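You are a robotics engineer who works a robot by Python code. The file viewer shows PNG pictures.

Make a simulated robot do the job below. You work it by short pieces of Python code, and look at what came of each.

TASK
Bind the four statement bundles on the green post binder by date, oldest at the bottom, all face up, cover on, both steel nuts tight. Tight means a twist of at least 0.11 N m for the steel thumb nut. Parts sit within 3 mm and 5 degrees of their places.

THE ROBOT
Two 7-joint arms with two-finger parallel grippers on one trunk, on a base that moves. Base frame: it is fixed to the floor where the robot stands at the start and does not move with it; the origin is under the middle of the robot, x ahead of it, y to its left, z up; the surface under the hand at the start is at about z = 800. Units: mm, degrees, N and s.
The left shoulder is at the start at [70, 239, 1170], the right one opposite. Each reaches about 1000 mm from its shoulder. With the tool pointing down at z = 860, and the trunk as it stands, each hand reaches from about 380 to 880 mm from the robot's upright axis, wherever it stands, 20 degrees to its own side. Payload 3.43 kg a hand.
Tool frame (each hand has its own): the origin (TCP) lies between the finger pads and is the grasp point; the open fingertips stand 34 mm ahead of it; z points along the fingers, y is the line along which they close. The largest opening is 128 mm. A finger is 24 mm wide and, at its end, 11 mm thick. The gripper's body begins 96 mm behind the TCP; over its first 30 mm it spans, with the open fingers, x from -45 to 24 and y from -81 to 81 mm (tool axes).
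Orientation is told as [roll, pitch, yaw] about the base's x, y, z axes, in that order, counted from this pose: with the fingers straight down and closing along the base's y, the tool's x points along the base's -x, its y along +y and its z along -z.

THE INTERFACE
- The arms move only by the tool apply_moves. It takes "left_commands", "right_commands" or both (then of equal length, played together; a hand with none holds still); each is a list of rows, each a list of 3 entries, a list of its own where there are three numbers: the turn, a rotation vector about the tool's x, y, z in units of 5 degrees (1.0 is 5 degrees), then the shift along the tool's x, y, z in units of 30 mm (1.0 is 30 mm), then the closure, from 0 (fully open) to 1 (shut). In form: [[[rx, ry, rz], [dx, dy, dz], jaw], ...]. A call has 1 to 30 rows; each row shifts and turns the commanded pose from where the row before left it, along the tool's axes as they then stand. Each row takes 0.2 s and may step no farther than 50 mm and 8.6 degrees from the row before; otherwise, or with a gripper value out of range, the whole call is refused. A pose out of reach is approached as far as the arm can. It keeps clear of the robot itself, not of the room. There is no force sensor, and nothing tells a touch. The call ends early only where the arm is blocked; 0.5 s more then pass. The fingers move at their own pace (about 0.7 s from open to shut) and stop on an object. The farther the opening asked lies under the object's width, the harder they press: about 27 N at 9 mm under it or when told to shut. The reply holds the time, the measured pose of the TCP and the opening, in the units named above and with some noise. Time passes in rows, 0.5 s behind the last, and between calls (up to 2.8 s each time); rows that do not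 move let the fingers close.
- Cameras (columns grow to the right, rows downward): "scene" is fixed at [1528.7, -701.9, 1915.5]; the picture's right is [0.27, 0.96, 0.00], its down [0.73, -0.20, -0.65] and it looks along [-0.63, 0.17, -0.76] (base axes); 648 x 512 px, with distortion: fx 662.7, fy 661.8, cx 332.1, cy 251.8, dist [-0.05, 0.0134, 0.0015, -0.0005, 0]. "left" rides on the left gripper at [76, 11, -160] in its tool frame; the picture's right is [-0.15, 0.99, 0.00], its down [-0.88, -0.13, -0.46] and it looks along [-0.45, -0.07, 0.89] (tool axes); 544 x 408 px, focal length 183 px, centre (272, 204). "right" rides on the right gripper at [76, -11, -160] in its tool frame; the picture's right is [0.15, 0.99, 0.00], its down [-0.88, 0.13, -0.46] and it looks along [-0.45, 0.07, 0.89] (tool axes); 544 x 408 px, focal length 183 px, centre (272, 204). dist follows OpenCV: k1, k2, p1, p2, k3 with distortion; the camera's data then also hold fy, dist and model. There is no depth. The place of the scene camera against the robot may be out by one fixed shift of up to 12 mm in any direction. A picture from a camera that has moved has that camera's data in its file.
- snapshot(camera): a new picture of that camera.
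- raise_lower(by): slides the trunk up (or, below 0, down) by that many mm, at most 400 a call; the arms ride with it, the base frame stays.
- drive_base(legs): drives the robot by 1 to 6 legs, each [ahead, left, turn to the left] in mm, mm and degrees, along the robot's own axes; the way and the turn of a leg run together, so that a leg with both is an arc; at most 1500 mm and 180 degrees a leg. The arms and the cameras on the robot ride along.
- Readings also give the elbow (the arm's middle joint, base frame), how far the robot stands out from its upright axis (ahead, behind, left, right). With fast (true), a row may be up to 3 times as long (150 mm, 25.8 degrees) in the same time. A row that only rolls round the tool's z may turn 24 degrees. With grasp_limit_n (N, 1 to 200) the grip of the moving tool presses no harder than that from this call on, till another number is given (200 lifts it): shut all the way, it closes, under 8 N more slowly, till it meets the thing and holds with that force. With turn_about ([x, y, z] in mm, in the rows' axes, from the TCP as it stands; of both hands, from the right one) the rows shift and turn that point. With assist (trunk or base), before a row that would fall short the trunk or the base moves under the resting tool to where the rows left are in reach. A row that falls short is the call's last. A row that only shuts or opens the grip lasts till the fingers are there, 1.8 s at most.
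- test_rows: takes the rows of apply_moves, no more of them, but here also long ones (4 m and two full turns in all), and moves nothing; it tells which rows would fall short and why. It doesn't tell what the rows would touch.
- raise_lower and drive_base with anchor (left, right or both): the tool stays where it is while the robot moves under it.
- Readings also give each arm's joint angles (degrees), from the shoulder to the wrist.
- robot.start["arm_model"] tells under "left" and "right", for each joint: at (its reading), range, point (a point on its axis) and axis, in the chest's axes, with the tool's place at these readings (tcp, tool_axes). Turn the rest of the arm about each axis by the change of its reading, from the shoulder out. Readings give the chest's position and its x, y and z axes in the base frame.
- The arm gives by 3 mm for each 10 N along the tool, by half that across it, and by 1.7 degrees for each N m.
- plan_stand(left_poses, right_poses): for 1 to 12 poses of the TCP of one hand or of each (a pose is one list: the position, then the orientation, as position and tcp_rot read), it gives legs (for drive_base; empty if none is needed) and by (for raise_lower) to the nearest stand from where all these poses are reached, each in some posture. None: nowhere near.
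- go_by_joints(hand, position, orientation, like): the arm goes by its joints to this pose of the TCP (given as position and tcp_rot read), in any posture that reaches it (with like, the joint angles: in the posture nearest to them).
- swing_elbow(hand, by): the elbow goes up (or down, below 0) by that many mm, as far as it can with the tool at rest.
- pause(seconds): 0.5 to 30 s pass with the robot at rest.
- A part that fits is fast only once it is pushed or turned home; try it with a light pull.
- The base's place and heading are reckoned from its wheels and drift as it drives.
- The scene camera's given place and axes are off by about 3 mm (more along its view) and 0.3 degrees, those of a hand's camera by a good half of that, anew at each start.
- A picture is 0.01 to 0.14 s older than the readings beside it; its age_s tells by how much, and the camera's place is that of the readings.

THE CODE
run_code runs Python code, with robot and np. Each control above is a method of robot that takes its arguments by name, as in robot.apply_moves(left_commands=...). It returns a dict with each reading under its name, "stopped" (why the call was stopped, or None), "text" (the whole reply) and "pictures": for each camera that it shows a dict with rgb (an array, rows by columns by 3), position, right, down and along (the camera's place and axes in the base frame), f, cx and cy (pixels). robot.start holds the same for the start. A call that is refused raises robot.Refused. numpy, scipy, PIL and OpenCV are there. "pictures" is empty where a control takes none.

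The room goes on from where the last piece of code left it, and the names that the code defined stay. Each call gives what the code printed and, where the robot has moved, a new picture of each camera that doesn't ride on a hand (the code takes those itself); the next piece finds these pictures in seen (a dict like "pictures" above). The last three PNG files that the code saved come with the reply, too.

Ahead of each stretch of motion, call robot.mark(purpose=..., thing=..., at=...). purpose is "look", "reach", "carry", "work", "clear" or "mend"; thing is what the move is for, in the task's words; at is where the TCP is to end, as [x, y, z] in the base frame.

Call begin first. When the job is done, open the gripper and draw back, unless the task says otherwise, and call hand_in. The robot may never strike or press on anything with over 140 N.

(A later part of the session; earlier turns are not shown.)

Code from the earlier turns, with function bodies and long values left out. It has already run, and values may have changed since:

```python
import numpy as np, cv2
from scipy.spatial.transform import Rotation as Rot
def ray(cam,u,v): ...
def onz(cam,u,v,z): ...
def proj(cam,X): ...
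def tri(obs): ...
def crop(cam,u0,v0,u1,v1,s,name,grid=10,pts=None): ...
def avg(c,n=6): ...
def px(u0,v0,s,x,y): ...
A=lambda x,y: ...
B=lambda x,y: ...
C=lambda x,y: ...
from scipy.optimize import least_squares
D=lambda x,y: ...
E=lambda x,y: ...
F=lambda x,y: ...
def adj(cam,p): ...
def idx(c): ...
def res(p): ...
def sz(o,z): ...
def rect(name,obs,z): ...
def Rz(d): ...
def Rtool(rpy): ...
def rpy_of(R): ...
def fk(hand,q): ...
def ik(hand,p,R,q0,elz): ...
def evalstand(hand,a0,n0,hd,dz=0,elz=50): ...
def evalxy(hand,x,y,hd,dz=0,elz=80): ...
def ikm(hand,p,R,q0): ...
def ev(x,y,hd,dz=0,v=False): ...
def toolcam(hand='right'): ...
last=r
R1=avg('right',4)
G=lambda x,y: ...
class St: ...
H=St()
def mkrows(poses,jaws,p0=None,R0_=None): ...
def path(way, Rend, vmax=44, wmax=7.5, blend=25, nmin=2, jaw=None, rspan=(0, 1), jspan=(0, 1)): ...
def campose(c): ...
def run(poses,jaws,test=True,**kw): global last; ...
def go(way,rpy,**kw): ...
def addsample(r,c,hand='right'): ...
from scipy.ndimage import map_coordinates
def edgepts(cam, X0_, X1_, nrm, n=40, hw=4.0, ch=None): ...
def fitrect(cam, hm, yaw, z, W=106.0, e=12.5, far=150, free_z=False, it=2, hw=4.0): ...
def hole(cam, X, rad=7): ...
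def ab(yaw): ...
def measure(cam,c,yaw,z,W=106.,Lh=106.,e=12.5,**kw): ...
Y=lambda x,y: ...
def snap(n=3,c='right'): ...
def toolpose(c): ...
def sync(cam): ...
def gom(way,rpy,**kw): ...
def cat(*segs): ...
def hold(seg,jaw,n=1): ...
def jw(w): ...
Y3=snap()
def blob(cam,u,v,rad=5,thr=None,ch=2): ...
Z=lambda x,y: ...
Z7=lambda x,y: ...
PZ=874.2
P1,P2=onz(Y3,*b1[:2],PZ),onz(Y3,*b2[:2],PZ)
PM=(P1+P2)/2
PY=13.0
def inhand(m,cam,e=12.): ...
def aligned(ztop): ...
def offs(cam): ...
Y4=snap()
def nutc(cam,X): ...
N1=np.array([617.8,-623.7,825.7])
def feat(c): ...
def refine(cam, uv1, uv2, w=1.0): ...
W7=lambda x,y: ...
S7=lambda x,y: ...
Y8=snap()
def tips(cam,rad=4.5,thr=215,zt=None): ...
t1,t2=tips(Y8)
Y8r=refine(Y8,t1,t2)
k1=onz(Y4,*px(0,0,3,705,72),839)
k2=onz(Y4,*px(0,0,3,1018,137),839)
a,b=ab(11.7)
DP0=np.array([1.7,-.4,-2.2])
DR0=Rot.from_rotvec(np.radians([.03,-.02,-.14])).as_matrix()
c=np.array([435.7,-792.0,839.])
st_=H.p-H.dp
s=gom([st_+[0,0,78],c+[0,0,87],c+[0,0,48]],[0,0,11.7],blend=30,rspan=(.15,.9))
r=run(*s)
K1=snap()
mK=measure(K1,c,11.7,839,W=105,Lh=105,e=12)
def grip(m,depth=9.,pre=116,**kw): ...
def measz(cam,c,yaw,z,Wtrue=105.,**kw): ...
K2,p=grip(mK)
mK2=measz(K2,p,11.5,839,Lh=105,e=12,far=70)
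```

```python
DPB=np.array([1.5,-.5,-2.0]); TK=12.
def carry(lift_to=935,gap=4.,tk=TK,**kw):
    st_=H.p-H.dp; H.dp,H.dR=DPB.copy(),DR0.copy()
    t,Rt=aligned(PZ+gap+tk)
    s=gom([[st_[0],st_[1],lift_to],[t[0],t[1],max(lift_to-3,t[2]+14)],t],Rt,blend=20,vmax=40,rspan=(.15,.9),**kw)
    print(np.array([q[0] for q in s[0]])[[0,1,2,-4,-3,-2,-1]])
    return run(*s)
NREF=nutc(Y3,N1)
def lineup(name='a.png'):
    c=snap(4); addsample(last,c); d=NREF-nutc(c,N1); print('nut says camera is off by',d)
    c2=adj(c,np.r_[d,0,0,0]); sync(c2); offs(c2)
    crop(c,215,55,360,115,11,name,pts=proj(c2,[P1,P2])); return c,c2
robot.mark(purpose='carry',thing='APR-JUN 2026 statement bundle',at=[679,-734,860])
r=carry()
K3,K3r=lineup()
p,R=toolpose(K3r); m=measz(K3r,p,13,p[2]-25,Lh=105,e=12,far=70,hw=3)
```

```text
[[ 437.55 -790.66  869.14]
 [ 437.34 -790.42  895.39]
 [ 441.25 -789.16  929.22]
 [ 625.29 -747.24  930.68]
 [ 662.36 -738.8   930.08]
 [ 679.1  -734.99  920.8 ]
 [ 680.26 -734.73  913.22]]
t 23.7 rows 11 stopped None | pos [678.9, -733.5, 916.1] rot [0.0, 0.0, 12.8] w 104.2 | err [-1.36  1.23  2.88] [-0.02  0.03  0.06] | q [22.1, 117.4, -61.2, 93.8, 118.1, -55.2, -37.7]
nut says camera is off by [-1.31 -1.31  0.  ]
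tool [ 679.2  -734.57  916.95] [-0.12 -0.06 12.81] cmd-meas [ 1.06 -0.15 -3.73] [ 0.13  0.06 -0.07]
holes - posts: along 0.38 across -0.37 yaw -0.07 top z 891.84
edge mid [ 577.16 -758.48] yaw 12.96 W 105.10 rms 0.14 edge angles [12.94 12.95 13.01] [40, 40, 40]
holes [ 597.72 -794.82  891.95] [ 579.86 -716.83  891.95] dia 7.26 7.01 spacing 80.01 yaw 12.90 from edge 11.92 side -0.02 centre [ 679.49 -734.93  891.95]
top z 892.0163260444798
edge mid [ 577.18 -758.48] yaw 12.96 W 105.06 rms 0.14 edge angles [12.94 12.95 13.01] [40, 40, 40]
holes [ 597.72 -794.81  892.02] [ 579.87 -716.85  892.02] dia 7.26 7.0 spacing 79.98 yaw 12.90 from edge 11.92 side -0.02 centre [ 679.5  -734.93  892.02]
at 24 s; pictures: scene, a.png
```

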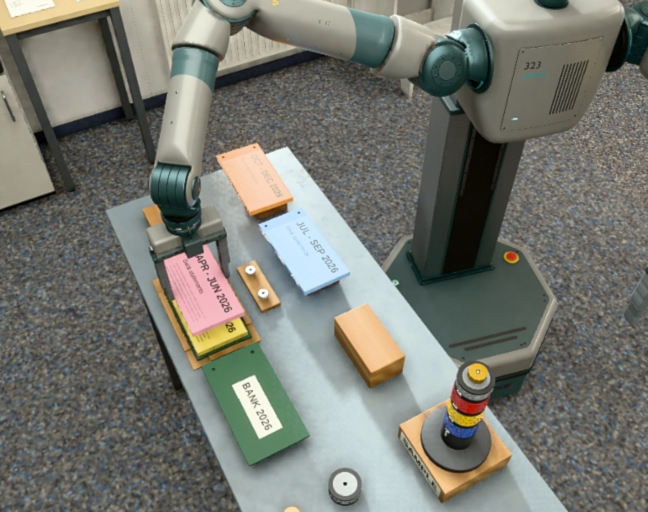

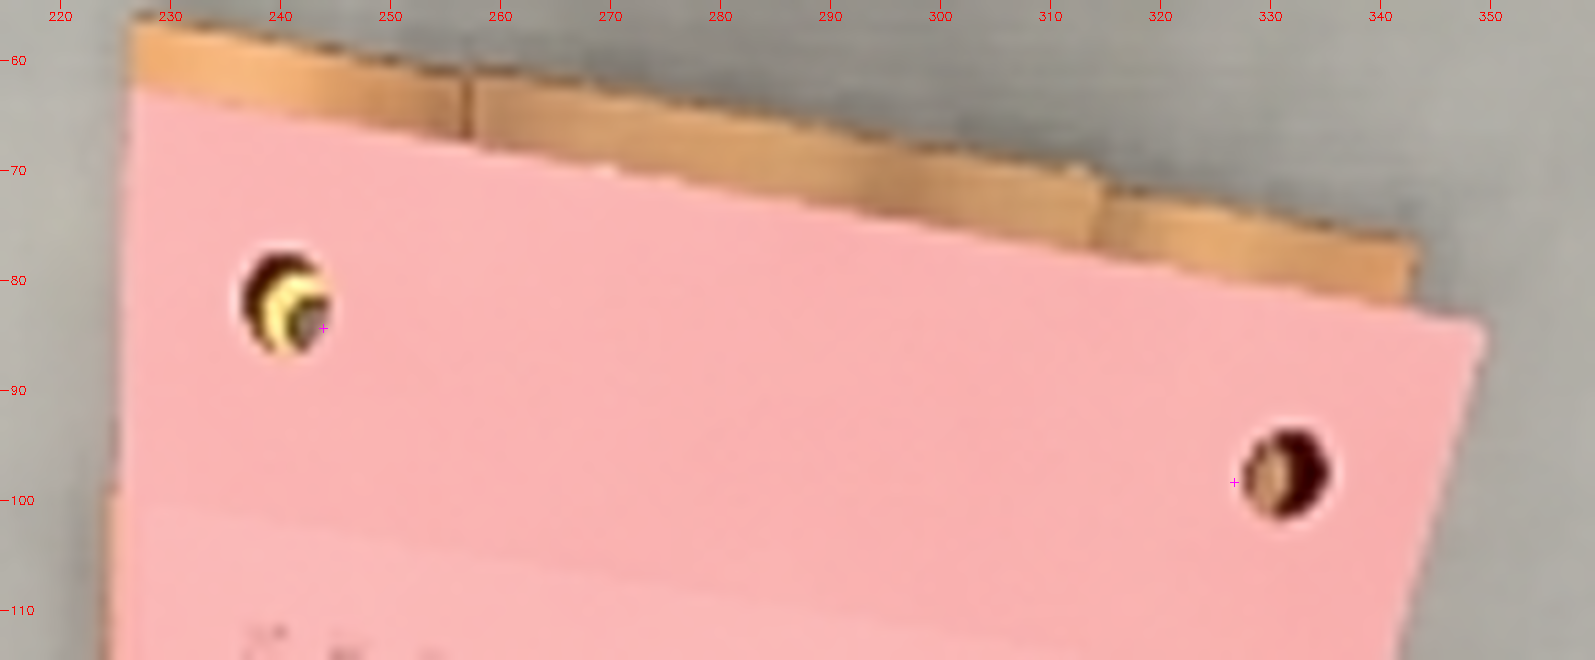

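```python
a,b=ab(PY)
def catch(da,db,dz):
    a,b=ab(PY); lat=a*da+b*db
    return run([(H.p+lat+[0,0,dz*.3],H.R),(H.p+lat+[0,0,dz*.7],H.R),(H.p+lat+[0,0,dz],H.R)],[H.jaw]*3)
r=catch(-.3,0.1,-10.)
K4,K4r=lineup()
p,R=toolpose(K4r); print([hole(K4r,p+R@(H.hm+[0,s*40,0]))[2] for s in (-1,1)],m['uv'])
```

```text
t 24.7 rows 3 stopped None | pos [678.1, -733.3, 905.7] rot [0.0, 0.0, 12.9] w 104.2 | err [-1.85  1.4   2.48] [-0.02  0.03  0.16] | q [22.1, 116.7, -61.9, 93.7, 117.6, -54.3, -37.6]
nut says camera is off by [ 0.17 -0.46  0.  ]
tool [ 678.64 -735.05  906.54] [-0.03 -0.04 13.09] cmd-meas [ 1.3   0.35 -3.32] [ 0.05  0.02 -0.35]
holes - posts: along -0.28 across -1.13 yaw 0.21 top z 881.46
[(np.float64(240.32600729212163), np.float64(81.94020453905216)), (np.float64(331.8897454103696), np.float64(97.4368376396334))] [(np.float64(240.409868769766), np.float64(82.0529194195939)), (np.float64(331.4900945282236), np.float64(97.63301677127346))]
at 25 s; pictures: scene, a.png
```

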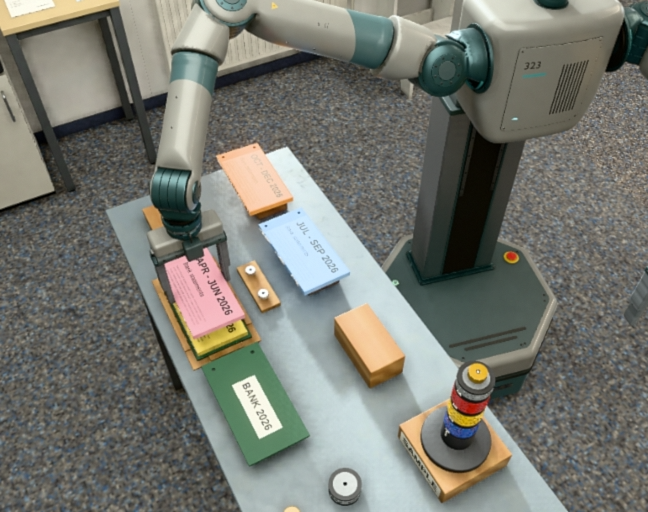

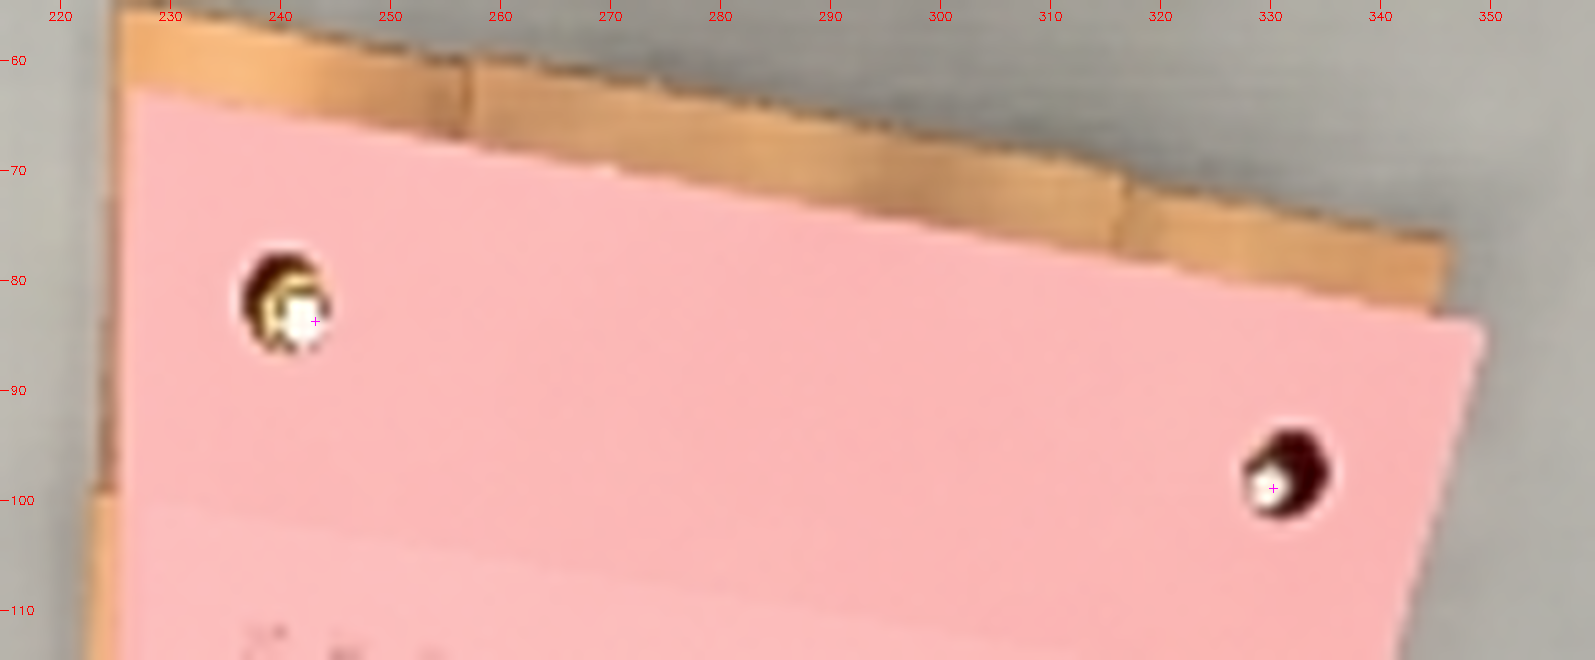

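```python
def slide(dz,da=0,db=0):
    a,b=ab(PY); r=run(*path([H.p+a*da+b*db+[0,0,dz]],H.R,vmax=12))
    c=snap(4); addsample(r,c); sync(c)
    crop(c,190,30,390,250,6,'a.png',grid=20); crop(avg('scene',4),140,240,280,380,8,'b.png')
    t1,t2=tips(c); cr=refine(c,t1,t2); offs(cr); return c,cr
K5,K5r=slide(-46.8,0,.3)
p,R=toolpose(K5r); print(p); m=measure(K5r,p,13,p[2]-25,W=105,Lh=105,e=12,far=70,hw=3)
```

```text
t 26.6 rows 7 stopped None | pos [677.7, -733.6, 873.9] rot [-0.4, 0.0, 13.0] w 104.3 | err [-2.18  0.8  17.48] [-0.42  0.03  0.26] | q [21.5, 113.4, -63.9, 92.6, 115.6, -51.3, -36.8]
tool [ 678.07 -734.79  872.99] [-0.53  0.01 13.08] cmd-meas [  1.81   0.39 -16.57] [ 0.55  0.09 -0.34]
tips [235.53  78.64   4.13 342.21  97.18   3.72] pred [236.16  78.58 342.39  97.16]
cam fix [-0.19  0.27 -0.57  0.    0.   -0.03] res [ 0.03 -0.03 -0.02  0.02]
holes - posts: along -0.93 across -0.63 yaw 0.17 top z 847.41
[ 677.88 -734.55  872.41]
Traceback (most recent call last):
  File "code33", line 8, in <module>
    p,R=toolpose(K5r); print(p); m=measure(K5r,p,13,p[2]-25,W=105,Lh=105,e=12,far=70,hw=3)
                                   ~~~~~~~^^^^^^^^^^^^^^^^^^^^^^^^^^^^^^^^^^^^^^^^^^^^^^^^
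  File "code15", line 54, in measure
    a,b=ab(yaw); o,yaw,W=fitrect(cam,np.array([c[0],c[1],z])-a*Lh,yaw,z,W,it=3,**kw); a,b=ab(yaw)
                         ~~~~~~~^^^^^^^^^^^^^^^^^^^^^^^^^^^^^^^^^^^^^^^^^^^^^^^^^^^^
  File "code15", line 35, in fitrect
    s=least_squares(f,[hm[0],hm[1],yaw,W],loss='soft_l1',f_scale=.3); hm=s.x[:2]; yaw=s.x[2]; W=s.x[3]
  File "code15", line 34, in f
    return np.r_[(Q[0]-o)@a,(Q[1]-o)@b+p[3]/2,(Q[2]-o)@b-p[3]/2]
                  ~~~~^~
ValueError: operands could not be broadcast together with shapes (0,) (3,)
at 27 s; pictures: scene, a.png, b.png
```

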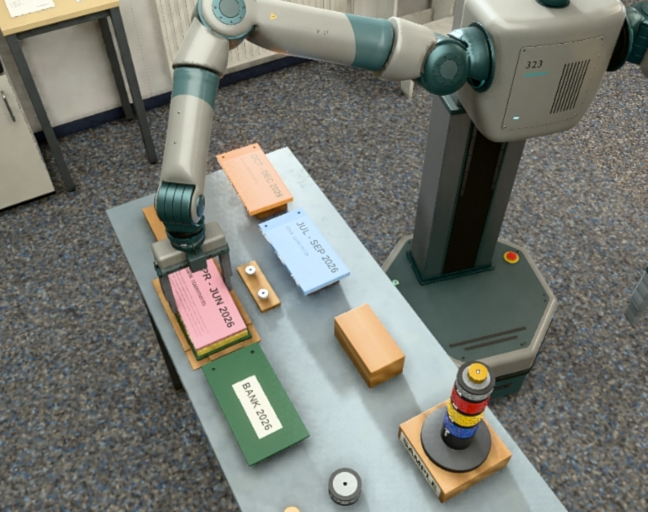

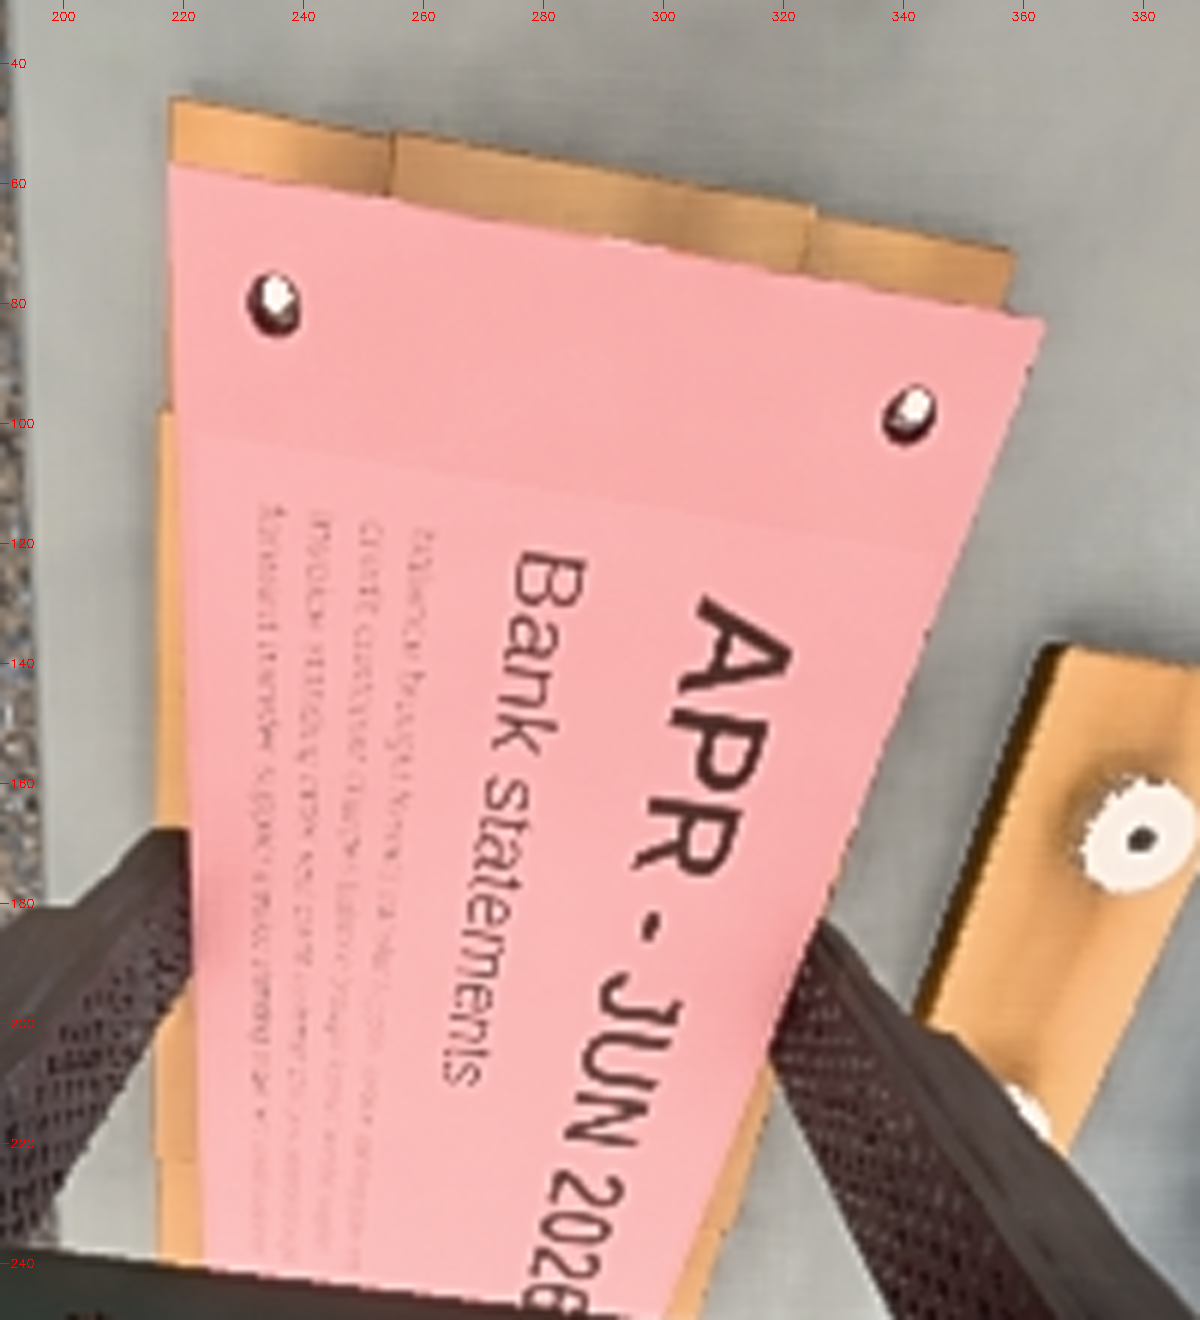

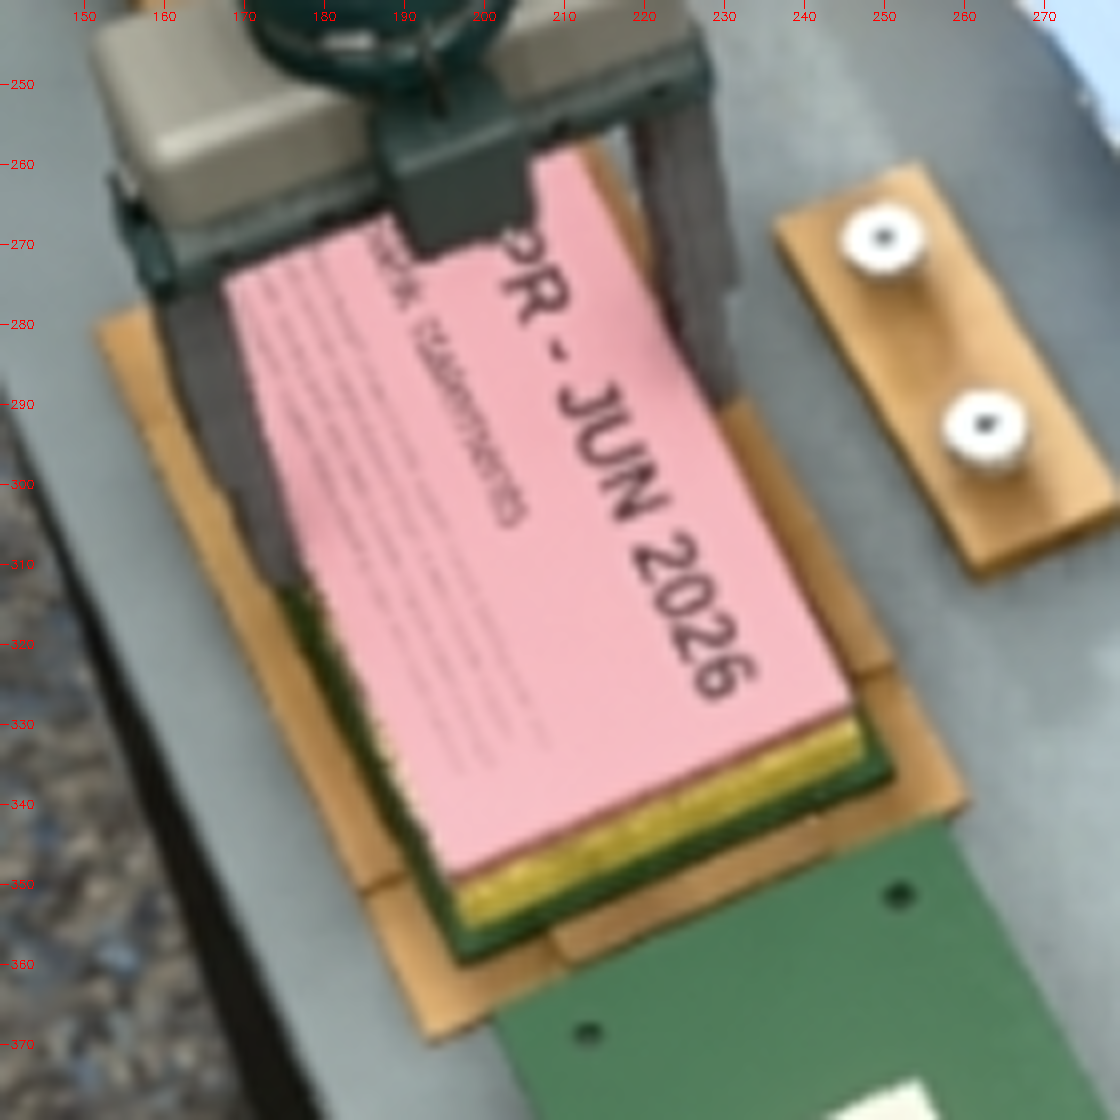

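```python
def fit6(cam,hm,yaw,tilt,W=105.,e=12.,Lmax=150,hw=3.5,show=None):
    # pose of the sheet's top face: hole mid-point, yaw, tilt (hole end up +), roll
    x=np.r_[hm,yaw,tilt,0.]
    def fr(x):
        R=Rz(x[3])@Rot.from_euler('y',x[4],degrees=True).as_matrix()@Rot.from_euler('x',x[5],degrees=True).as_matrix(); return x[:3],R
    for it in range(4):
        m,R=fr(x); a,b=R[:,0],R[:,1]; o=m-a*e
        segs=[(o-b*(W/2-4),o+b*(W/2-4),-a)]
        for s in (-1,1):
            segs+=[(o+s*b*W/2+a*4,o+s*b*W/2+a*70,s*b),(o+s*b*W/2+a*135,o+s*b*W/2+a*Lmax,s*b)]
        E_=[edgepts(cam,*s,hw=hw if it else hw+2,n=30).reshape(-1,2) for s in segs]
        rays=[np.array([ray(cam,u,v)[1] for u,v in q]).reshape(-1,3) for q in E_]; C0=np.array(cam['position'])
        def f(x):
            m,R=fr(x); out=[]
            for k,d in enumerate(rays):
                X=C0+d*(((m-C0)@R[:,2])/(d@R[:,2]))[:,None]; L=(X-m)@R
                out.append(L[:,0]+e if k==0 else L[:,1]+(W/2+.03)*(1 if k<3 else -1))
            return np.r_[np.concatenate(out),x[5]*.7]
        s=least_squares(f,x,loss='soft_l1',f_scale=.2); x=s.x
    print('hole mid',x[:3],'yaw %.2f tilt %.2f roll %.2f rms %.2f'%(x[3],x[4],x[5],np.std(s.fun)),[len(q) for q in E_])
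    return fr(x)+(x,)
m6,R6,x6=fit6(K5r,[PM[0],PM[1],873],13,11)
a,b=ab(PY); print('rel posts',(m6-PM)@a,(m6-PM)@b)
crop(K5,222,66,252,96,24,'a.png',grid=5,pts=proj(K5r,[m6-R6[:,1]*40,P1]))
im=np.hstack([Y8['rgb'][62:96,220:254],Y8['rgb'][82:116,326:360]])
crop(im,0,0,68,34,22,'b.png',grid=5)
crop(R1,88,8,172,44,18,'c.png')
```

```text
hole mid [ 589.39 -755.36  873.45] yaw 12.97 tilt 11.74 roll -0.01 rms 0.23 [30, 30, 30, 30, 30]
rel posts 1.0416264078738575 -0.18821189615390516
at 27 s; pictures: a.png, b.png, c.png
```

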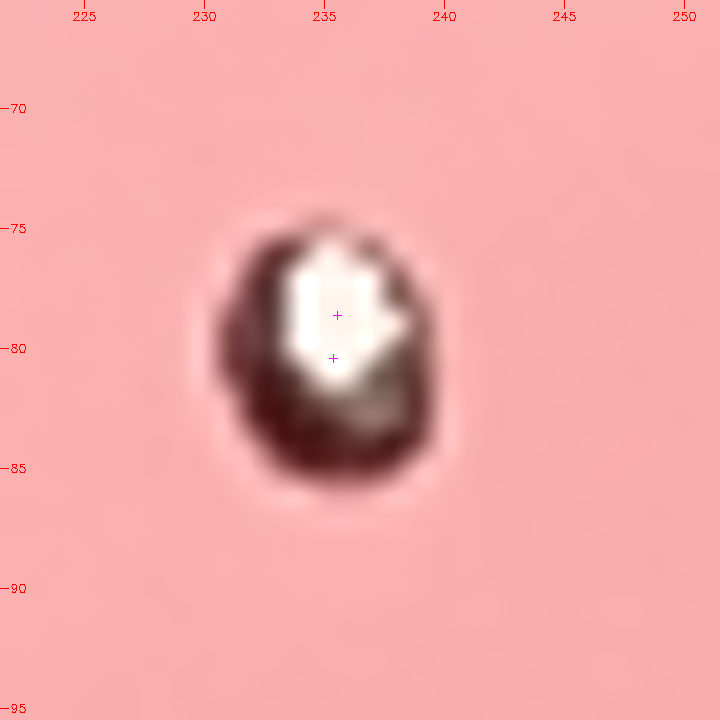

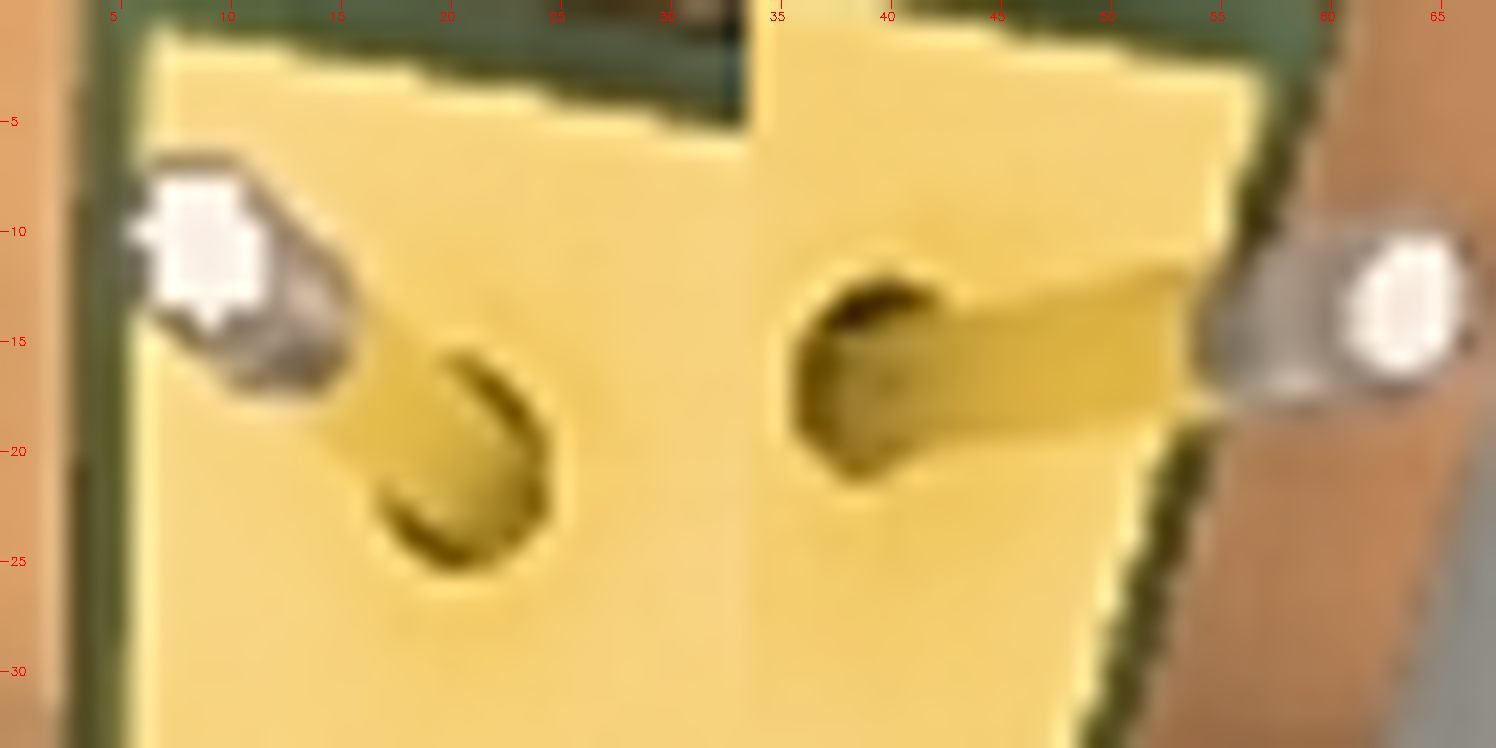

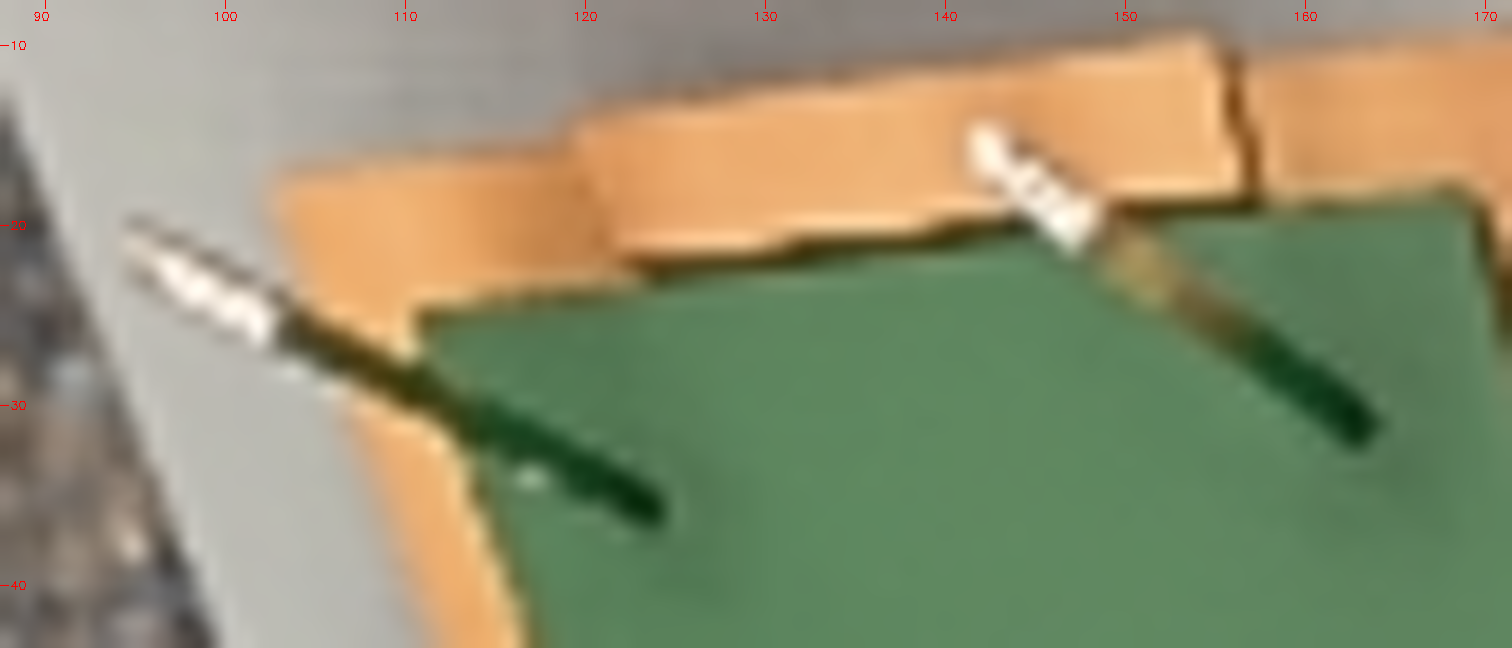

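```python
robot.mark(purpose='mend',thing='APR-JUN 2026 statement bundle',at=[676,-735,893])
p0,R0t=toolpose(K5r); piv=m6-R6[:,2]*6; a,b=ab(PY)
DPn=np.array([1.5,0.,-2.6])
goal=np.array([PM[0],PM[1],875.2-6])
poses=[]
pu,Ru=p0+DPn,DR0@R0t
poses+=[(H.p+(pu-H.p)*.45,H.R),(pu,Ru)]
for f in (.12,.38,.66,.89,1.):
    Q=Rot.from_rotvec(-b*np.radians(x6[4])*f).as_matrix()
    poses.append((piv+(goal-piv)*f+Q@(p0-piv)+DPn,DR0@Q@R0t))
print(np.array([q[0] for q in poses]),rpy_of(poses[-1][1]))
r=run(poses,[1.]*len(poses))
K6=snap(4); addsample(r,K6); sync(K6)
crop(K6,190,30,390,250,6,'a.png',grid=20); crop(avg('scene',4),140,220,280,380,7,'b.png')
t1,t2=tips(K6); K6r=refine(K6,t1,t2)
m6,R6,x6=fit6(K6r,[PM[0],PM[1],875],13,0); print('rel posts',(m6-PM)@a,(m6-PM)@b)
crop(K6,215,55,360,115,11,'c.png',pts=proj(K6r,[P1,P2,m6-R6[:,1]*40,m6+R6[:,1]*40]))
```

```text
[[ 679.66 -734.47  862.45]
 [ 679.38 -734.55  869.81]
 [ 679.26 -734.56  872.27]
 [ 678.8  -734.61  877.58]
 [ 678.02 -734.74  883.26]
 [ 677.16 -734.89  887.88]
 [ 676.68 -734.98  890.07]] [ -0.51 -11.75  12.91]
t 28.3 rows 7 stopped None | pos [674.7, -733.5, 891.7] rot [-0.8, -11.6, 13.2] w 104.2 | err [-1.98  1.48  1.63] [-0.29  0.15  0.29] | q [31.8, 117.9, -73.8, 95.1, 125.9, -43.4, -47.8]
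tool [ 675.58 -733.49  892.02] [ -0.8  -11.67  13.1 ] cmd-meas [ 1.1  -1.49 -1.94] [ 0.29 -0.01 -0.13]
tips [235.08  79.86   4.09 340.59  98.54   3.73] pred [233.82  78.89 339.79  97.4 ]
cam fix [-0.31 -0.91  0.11 -0.03  0.01  0.06] res [-0.02  0.06  0.01 -0.07]
hole mid [ 586.72 -756.19  876.23] yaw 13.37 tilt 0.31 roll -0.03 rms 0.37 [28, 30, 30, 30, 30]
rel posts -1.7523391870954668 -0.40325867335900206
at 28 s; pictures: scene, a.png, b.png, c.png
```

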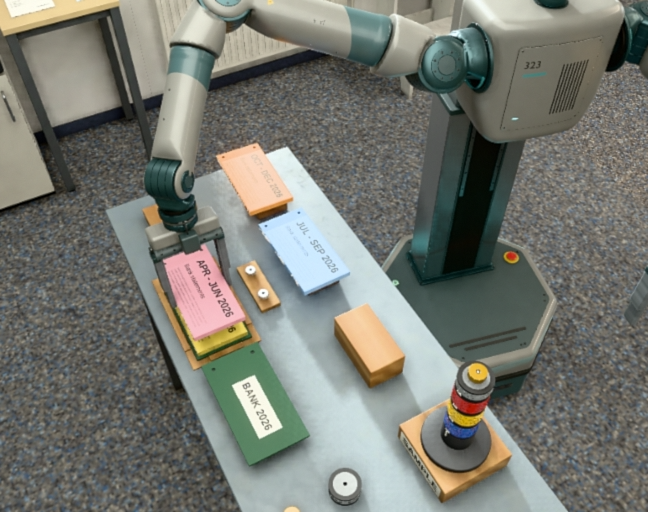

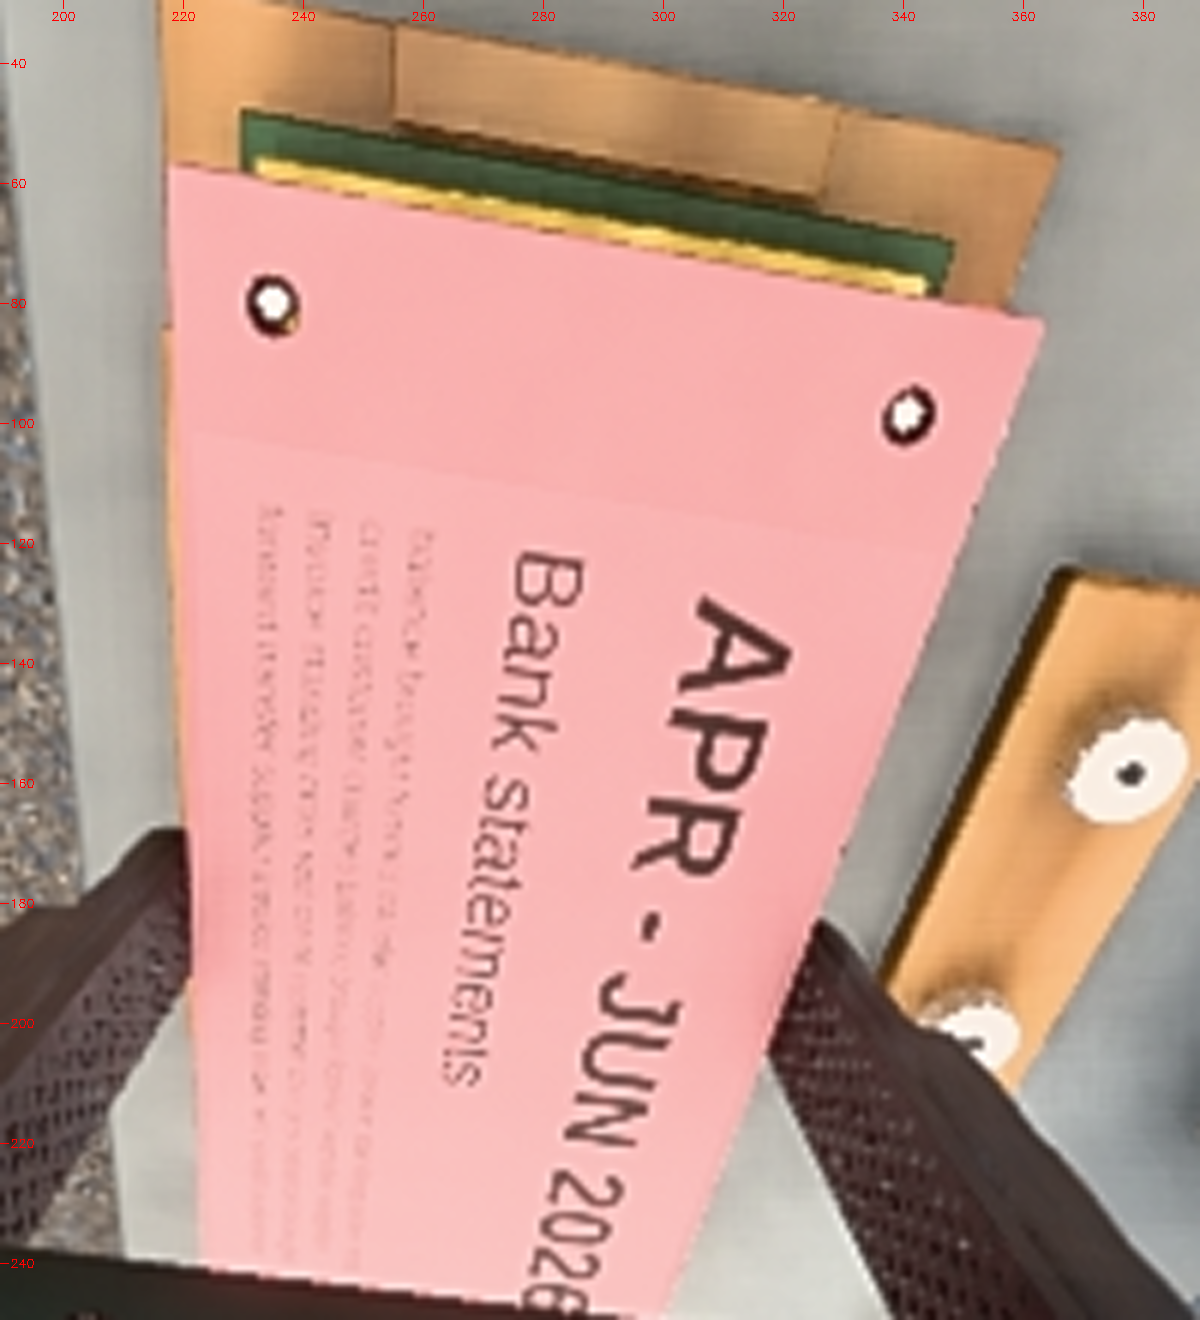

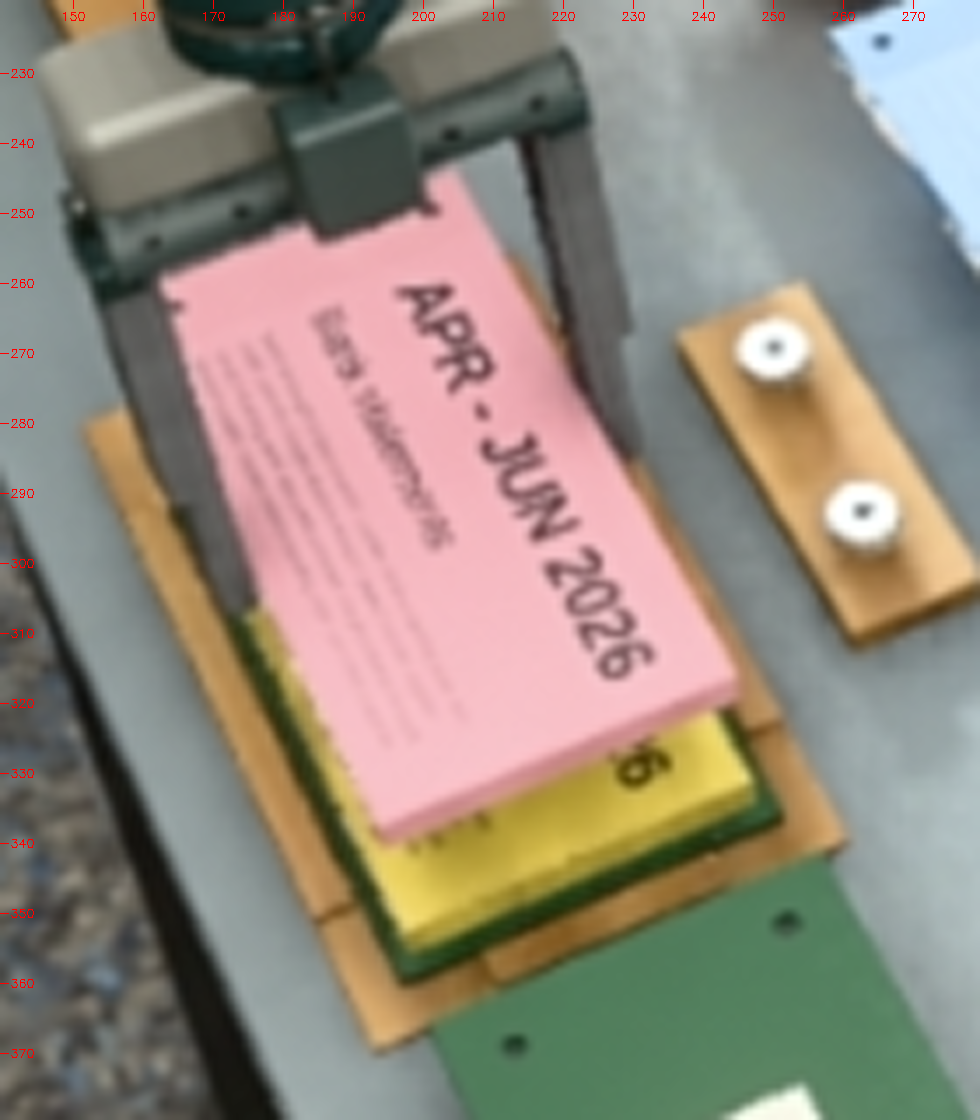

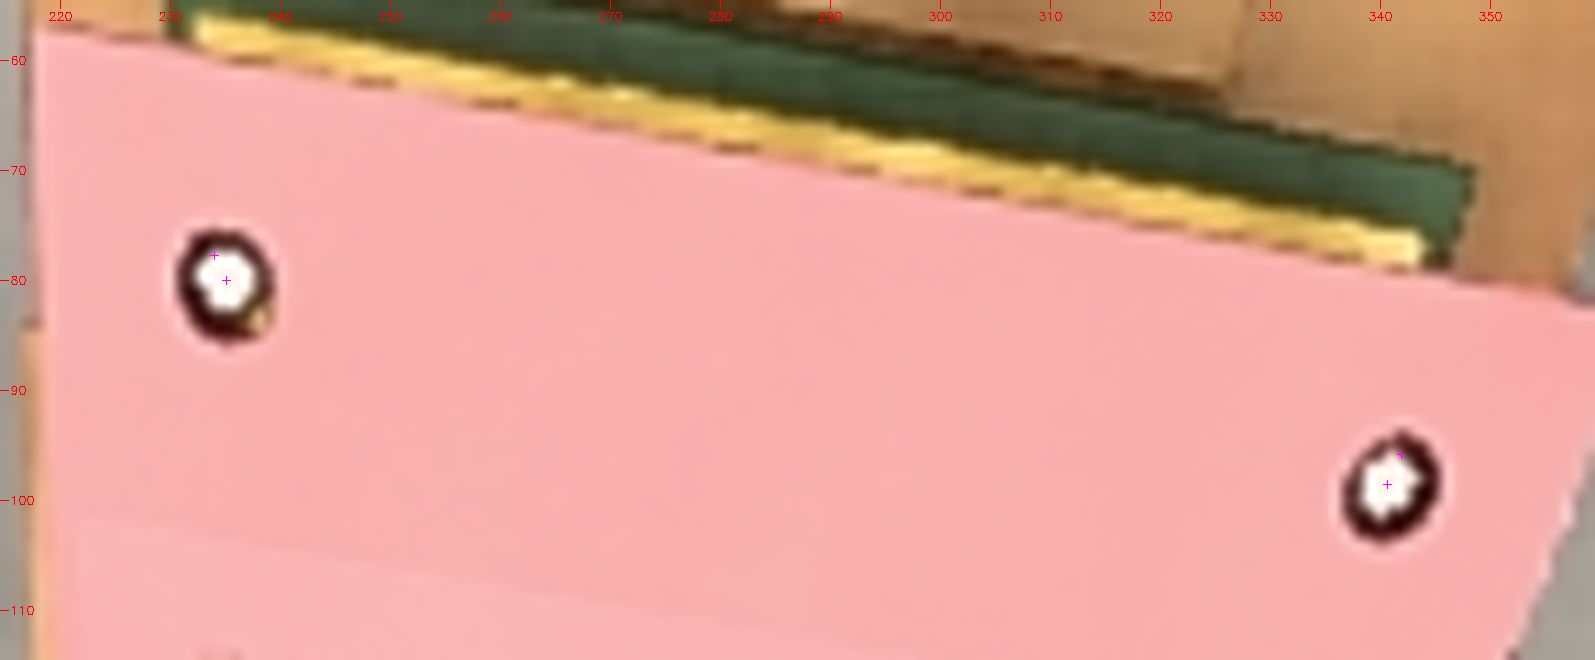

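```python
def hole2(cam,u,v,rad=7.5):
    im=cam['rgb'].astype(float); K=8
    for _ in range(3):
        g=np.arange(-rad,rad+.01,1/K); U,V=np.meshgrid(u+g,v+g); rr=np.hypot(U-u,V-v)
        val=np.stack([map_coordinates(im[...,k],[V,U],order=1) for k in range(3)],-1)
        bg=np.median(val[(rr>rad-1.2)&(rr<=rad)],0); dk=bg.sum()-val.sum(-1)
        m=(dk>.3*bg.sum())&(rr<rad-.5); pts=np.c_[U[m],V[m]].astype(np.float32)
        hull=cv2.convexHull(pts); M=cv2.moments(hull); u,v=M['m10']/M['m00'],M['m01']/M['m00']
    return u,v,2*np.sqrt(M['m00']/np.pi)
print(hole2(K6,235,80.5),hole2(K6,341,98.7))
def shift(c0,c1,box):
    # how far a patch of the held sheet moved in the picture
    u0,v0,u1,v1=box; f=lambda c:cv2.cvtColor(c['rgb'],cv2.COLOR_RGB2GRAY).astype(np.float32)
    A_=f(c0)[v0:v1,u0:u1]; M=np.array([[1,0,u0],[0,1,v0]],np.float32)
    cc,M=cv2.findTransformECC(A_,f(c1),M,cv2.MOTION_TRANSLATION,(3,60,1e-5),None,3); return np.array([M[0,2]-u0,M[1,2]-v0])
robot.mark(purpose='carry',thing='APR-JUN 2026 statement bundle',at=[675,-734,858])
r=run(*path([H.p-a*.1+[0,0,-9]],H.R,vmax=3.2))
K7=snap(4); addsample(r,K7); sync(K7)
print('text shift',shift(K6,K7,(265,115,325,150)))
crop(K7,215,55,370,115,10,'a.png')
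t1,t2=tips(K7)
```

```text
(234.99853720126399, 80.53253580847137, np.float64(9.713855407900997)) (341.06363238293585, 98.98852988151181, np.float64(9.2780886956759))
t 29.8 rows 5 stopped None | pos [673.7, -734.2, 883.3] rot [-0.8, -11.7, 13.1] w 104.2 | err [-2.88  0.8   2.23] [-0.29  0.05  0.19] | q [31.9, 117.2, -74.8, 95.0, 125.7, -42.5, -47.9]
tool [ 674.81 -734.67  883.77] [ -0.83 -11.65  13.16] cmd-meas [ 1.78 -0.33 -2.7 ] [ 0.32 -0.03 -0.19]
text shift [ 0.   -0.06]
tips [232.47  81.97   4.14 343.4  101.14   4.09] pred [232.96  81.9  343.51 101.24]
at 30 s; pictures: scene, a.png
```

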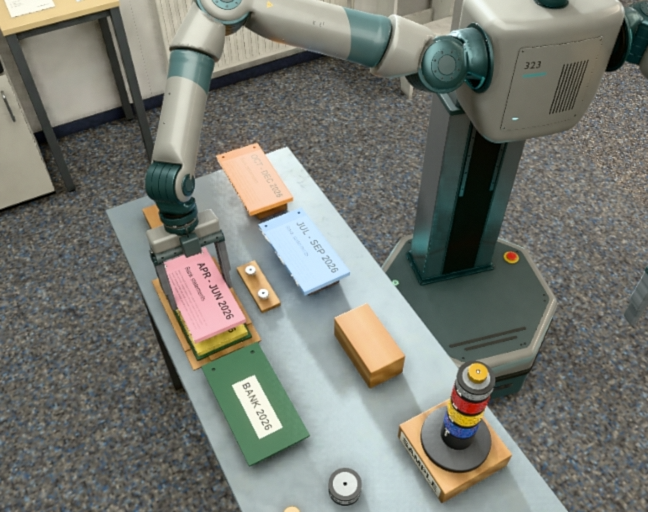

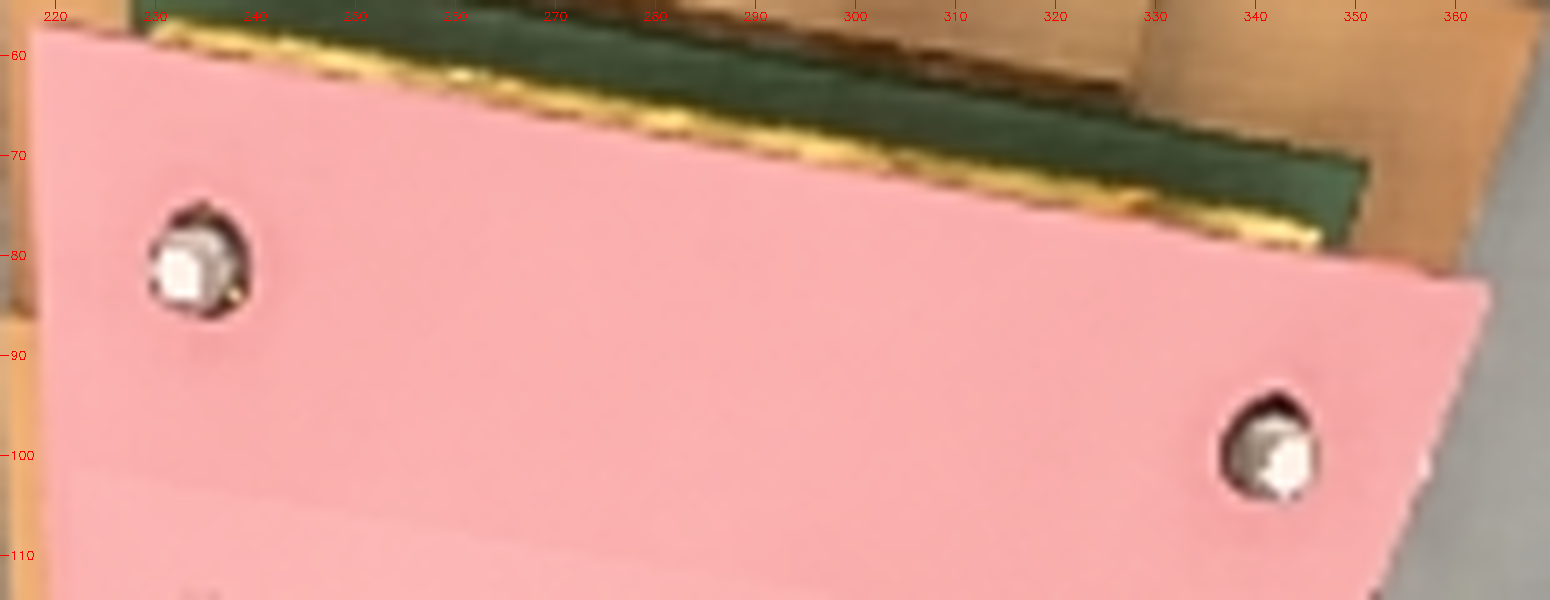

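```python
def rel(cam,huv,tp):
    cr=refine(cam,*tp); a,b=ab(PY); C0=cr['position']
    q=[onz(cr,u,v,860.) for u,v in huv]; z=C0[2]-(C0[2]-860)*80/np.linalg.norm(q[0]-q[1])
    q=[onz(cr,u,v,z) for u,v in huv]; d=[q[0]-P1,q[1]-P2]
    print('holes top z %.2f; hole - post: along %.2f %.2f across %.2f %.2f'%(z,d[0]@a,d[1]@a,d[0]@b,d[1]@b)); return z,(d[0]+d[1])@a/2,(d[0]+d[1])@b/2,cr
HK=[hole2(K6,235,80.5)[:2],hole2(K6,341,98.7)[:2]]
rel(K6,HK,tips(K6)); z,da,db,cr=rel(K7,HK,(t1,t2))
p,R=toolpose(cr); tipz=min((p+R@[x,y,34])[2] for x in(-12,12) for y in(-52,52)); print('lowest fingertip corner',tipz,'below top',z-tipz)
dz=(823.2+1.2)-tipz; print(dz)
lat=-a*da*1.0-b*db*.7
pp=path([H.p+lat+[0,0,-2],H.p+lat+a*.25+[0,0,dz]],H.R,vmax=5,blend=0)
r=run(*pp)
K8=snap(4); addsample(r,K8); sync(K8)
print('text shift',shift(K6,K8,(265,115,325,150)))
z,da,db,cr=rel(K8,HK,tips(K8))
crop(K8,190,30,390,250,6,'a.png',grid=20); crop(avg('scene',4),140,220,280,380,7,'b.png')
```

```text
tips [235.08  79.86   4.09 340.59  98.54   3.73] pred [233.82  78.89 339.79  97.4 ]
cam fix [-0.31 -0.91  0.11 -0.03  0.01  0.06] res [-0.02  0.06  0.01 -0.07]
holes top z 875.10; hole - post: along 0.29 0.19 across 0.15 0.20
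cam fix [-0.03  0.22 -0.42  0.01  0.   -0.05] res [ 0.02 -0.05 -0.02  0.05]
holes top z 866.35; hole - post: along -0.19 -0.22 across 0.21 0.26
lowest fingertip corner 846.9035943935698 below top 19.449613148444087
-22.503594393569756
t 31.5 rows 7 stopped None | pos [675.7, -734.3, 860.3] rot [-0.8, -11.7, 13.1] w 104.2 | err [-1.36  0.76  1.73] [-0.29  0.05  0.19] | q [32.0, 115.3, -76.5, 94.2, 125.0, -40.5, -47.9]
tool [ 674.65 -734.21  861.64] [ -0.83 -11.63  13.2 ] cmd-meas [ 2.42 -0.86 -3.07] [ 0.33 -0.05 -0.23]
text shift [ 0.01 -0.07]
tips [226.51  84.49   4.97 354.68 106.58   4.53] pred [224.6   85.54 352.1  107.75]
cam fix [ 1.01 -0.94 -0.22 -0.02 -0.02 -0.07] res [ 0.01 -0.05 -0.02  0.06]
holes top z 844.47; hole - post: along 0.56 0.50 across -0.84 -0.79
at 31 s; pictures: scene, a.png, b.png
```

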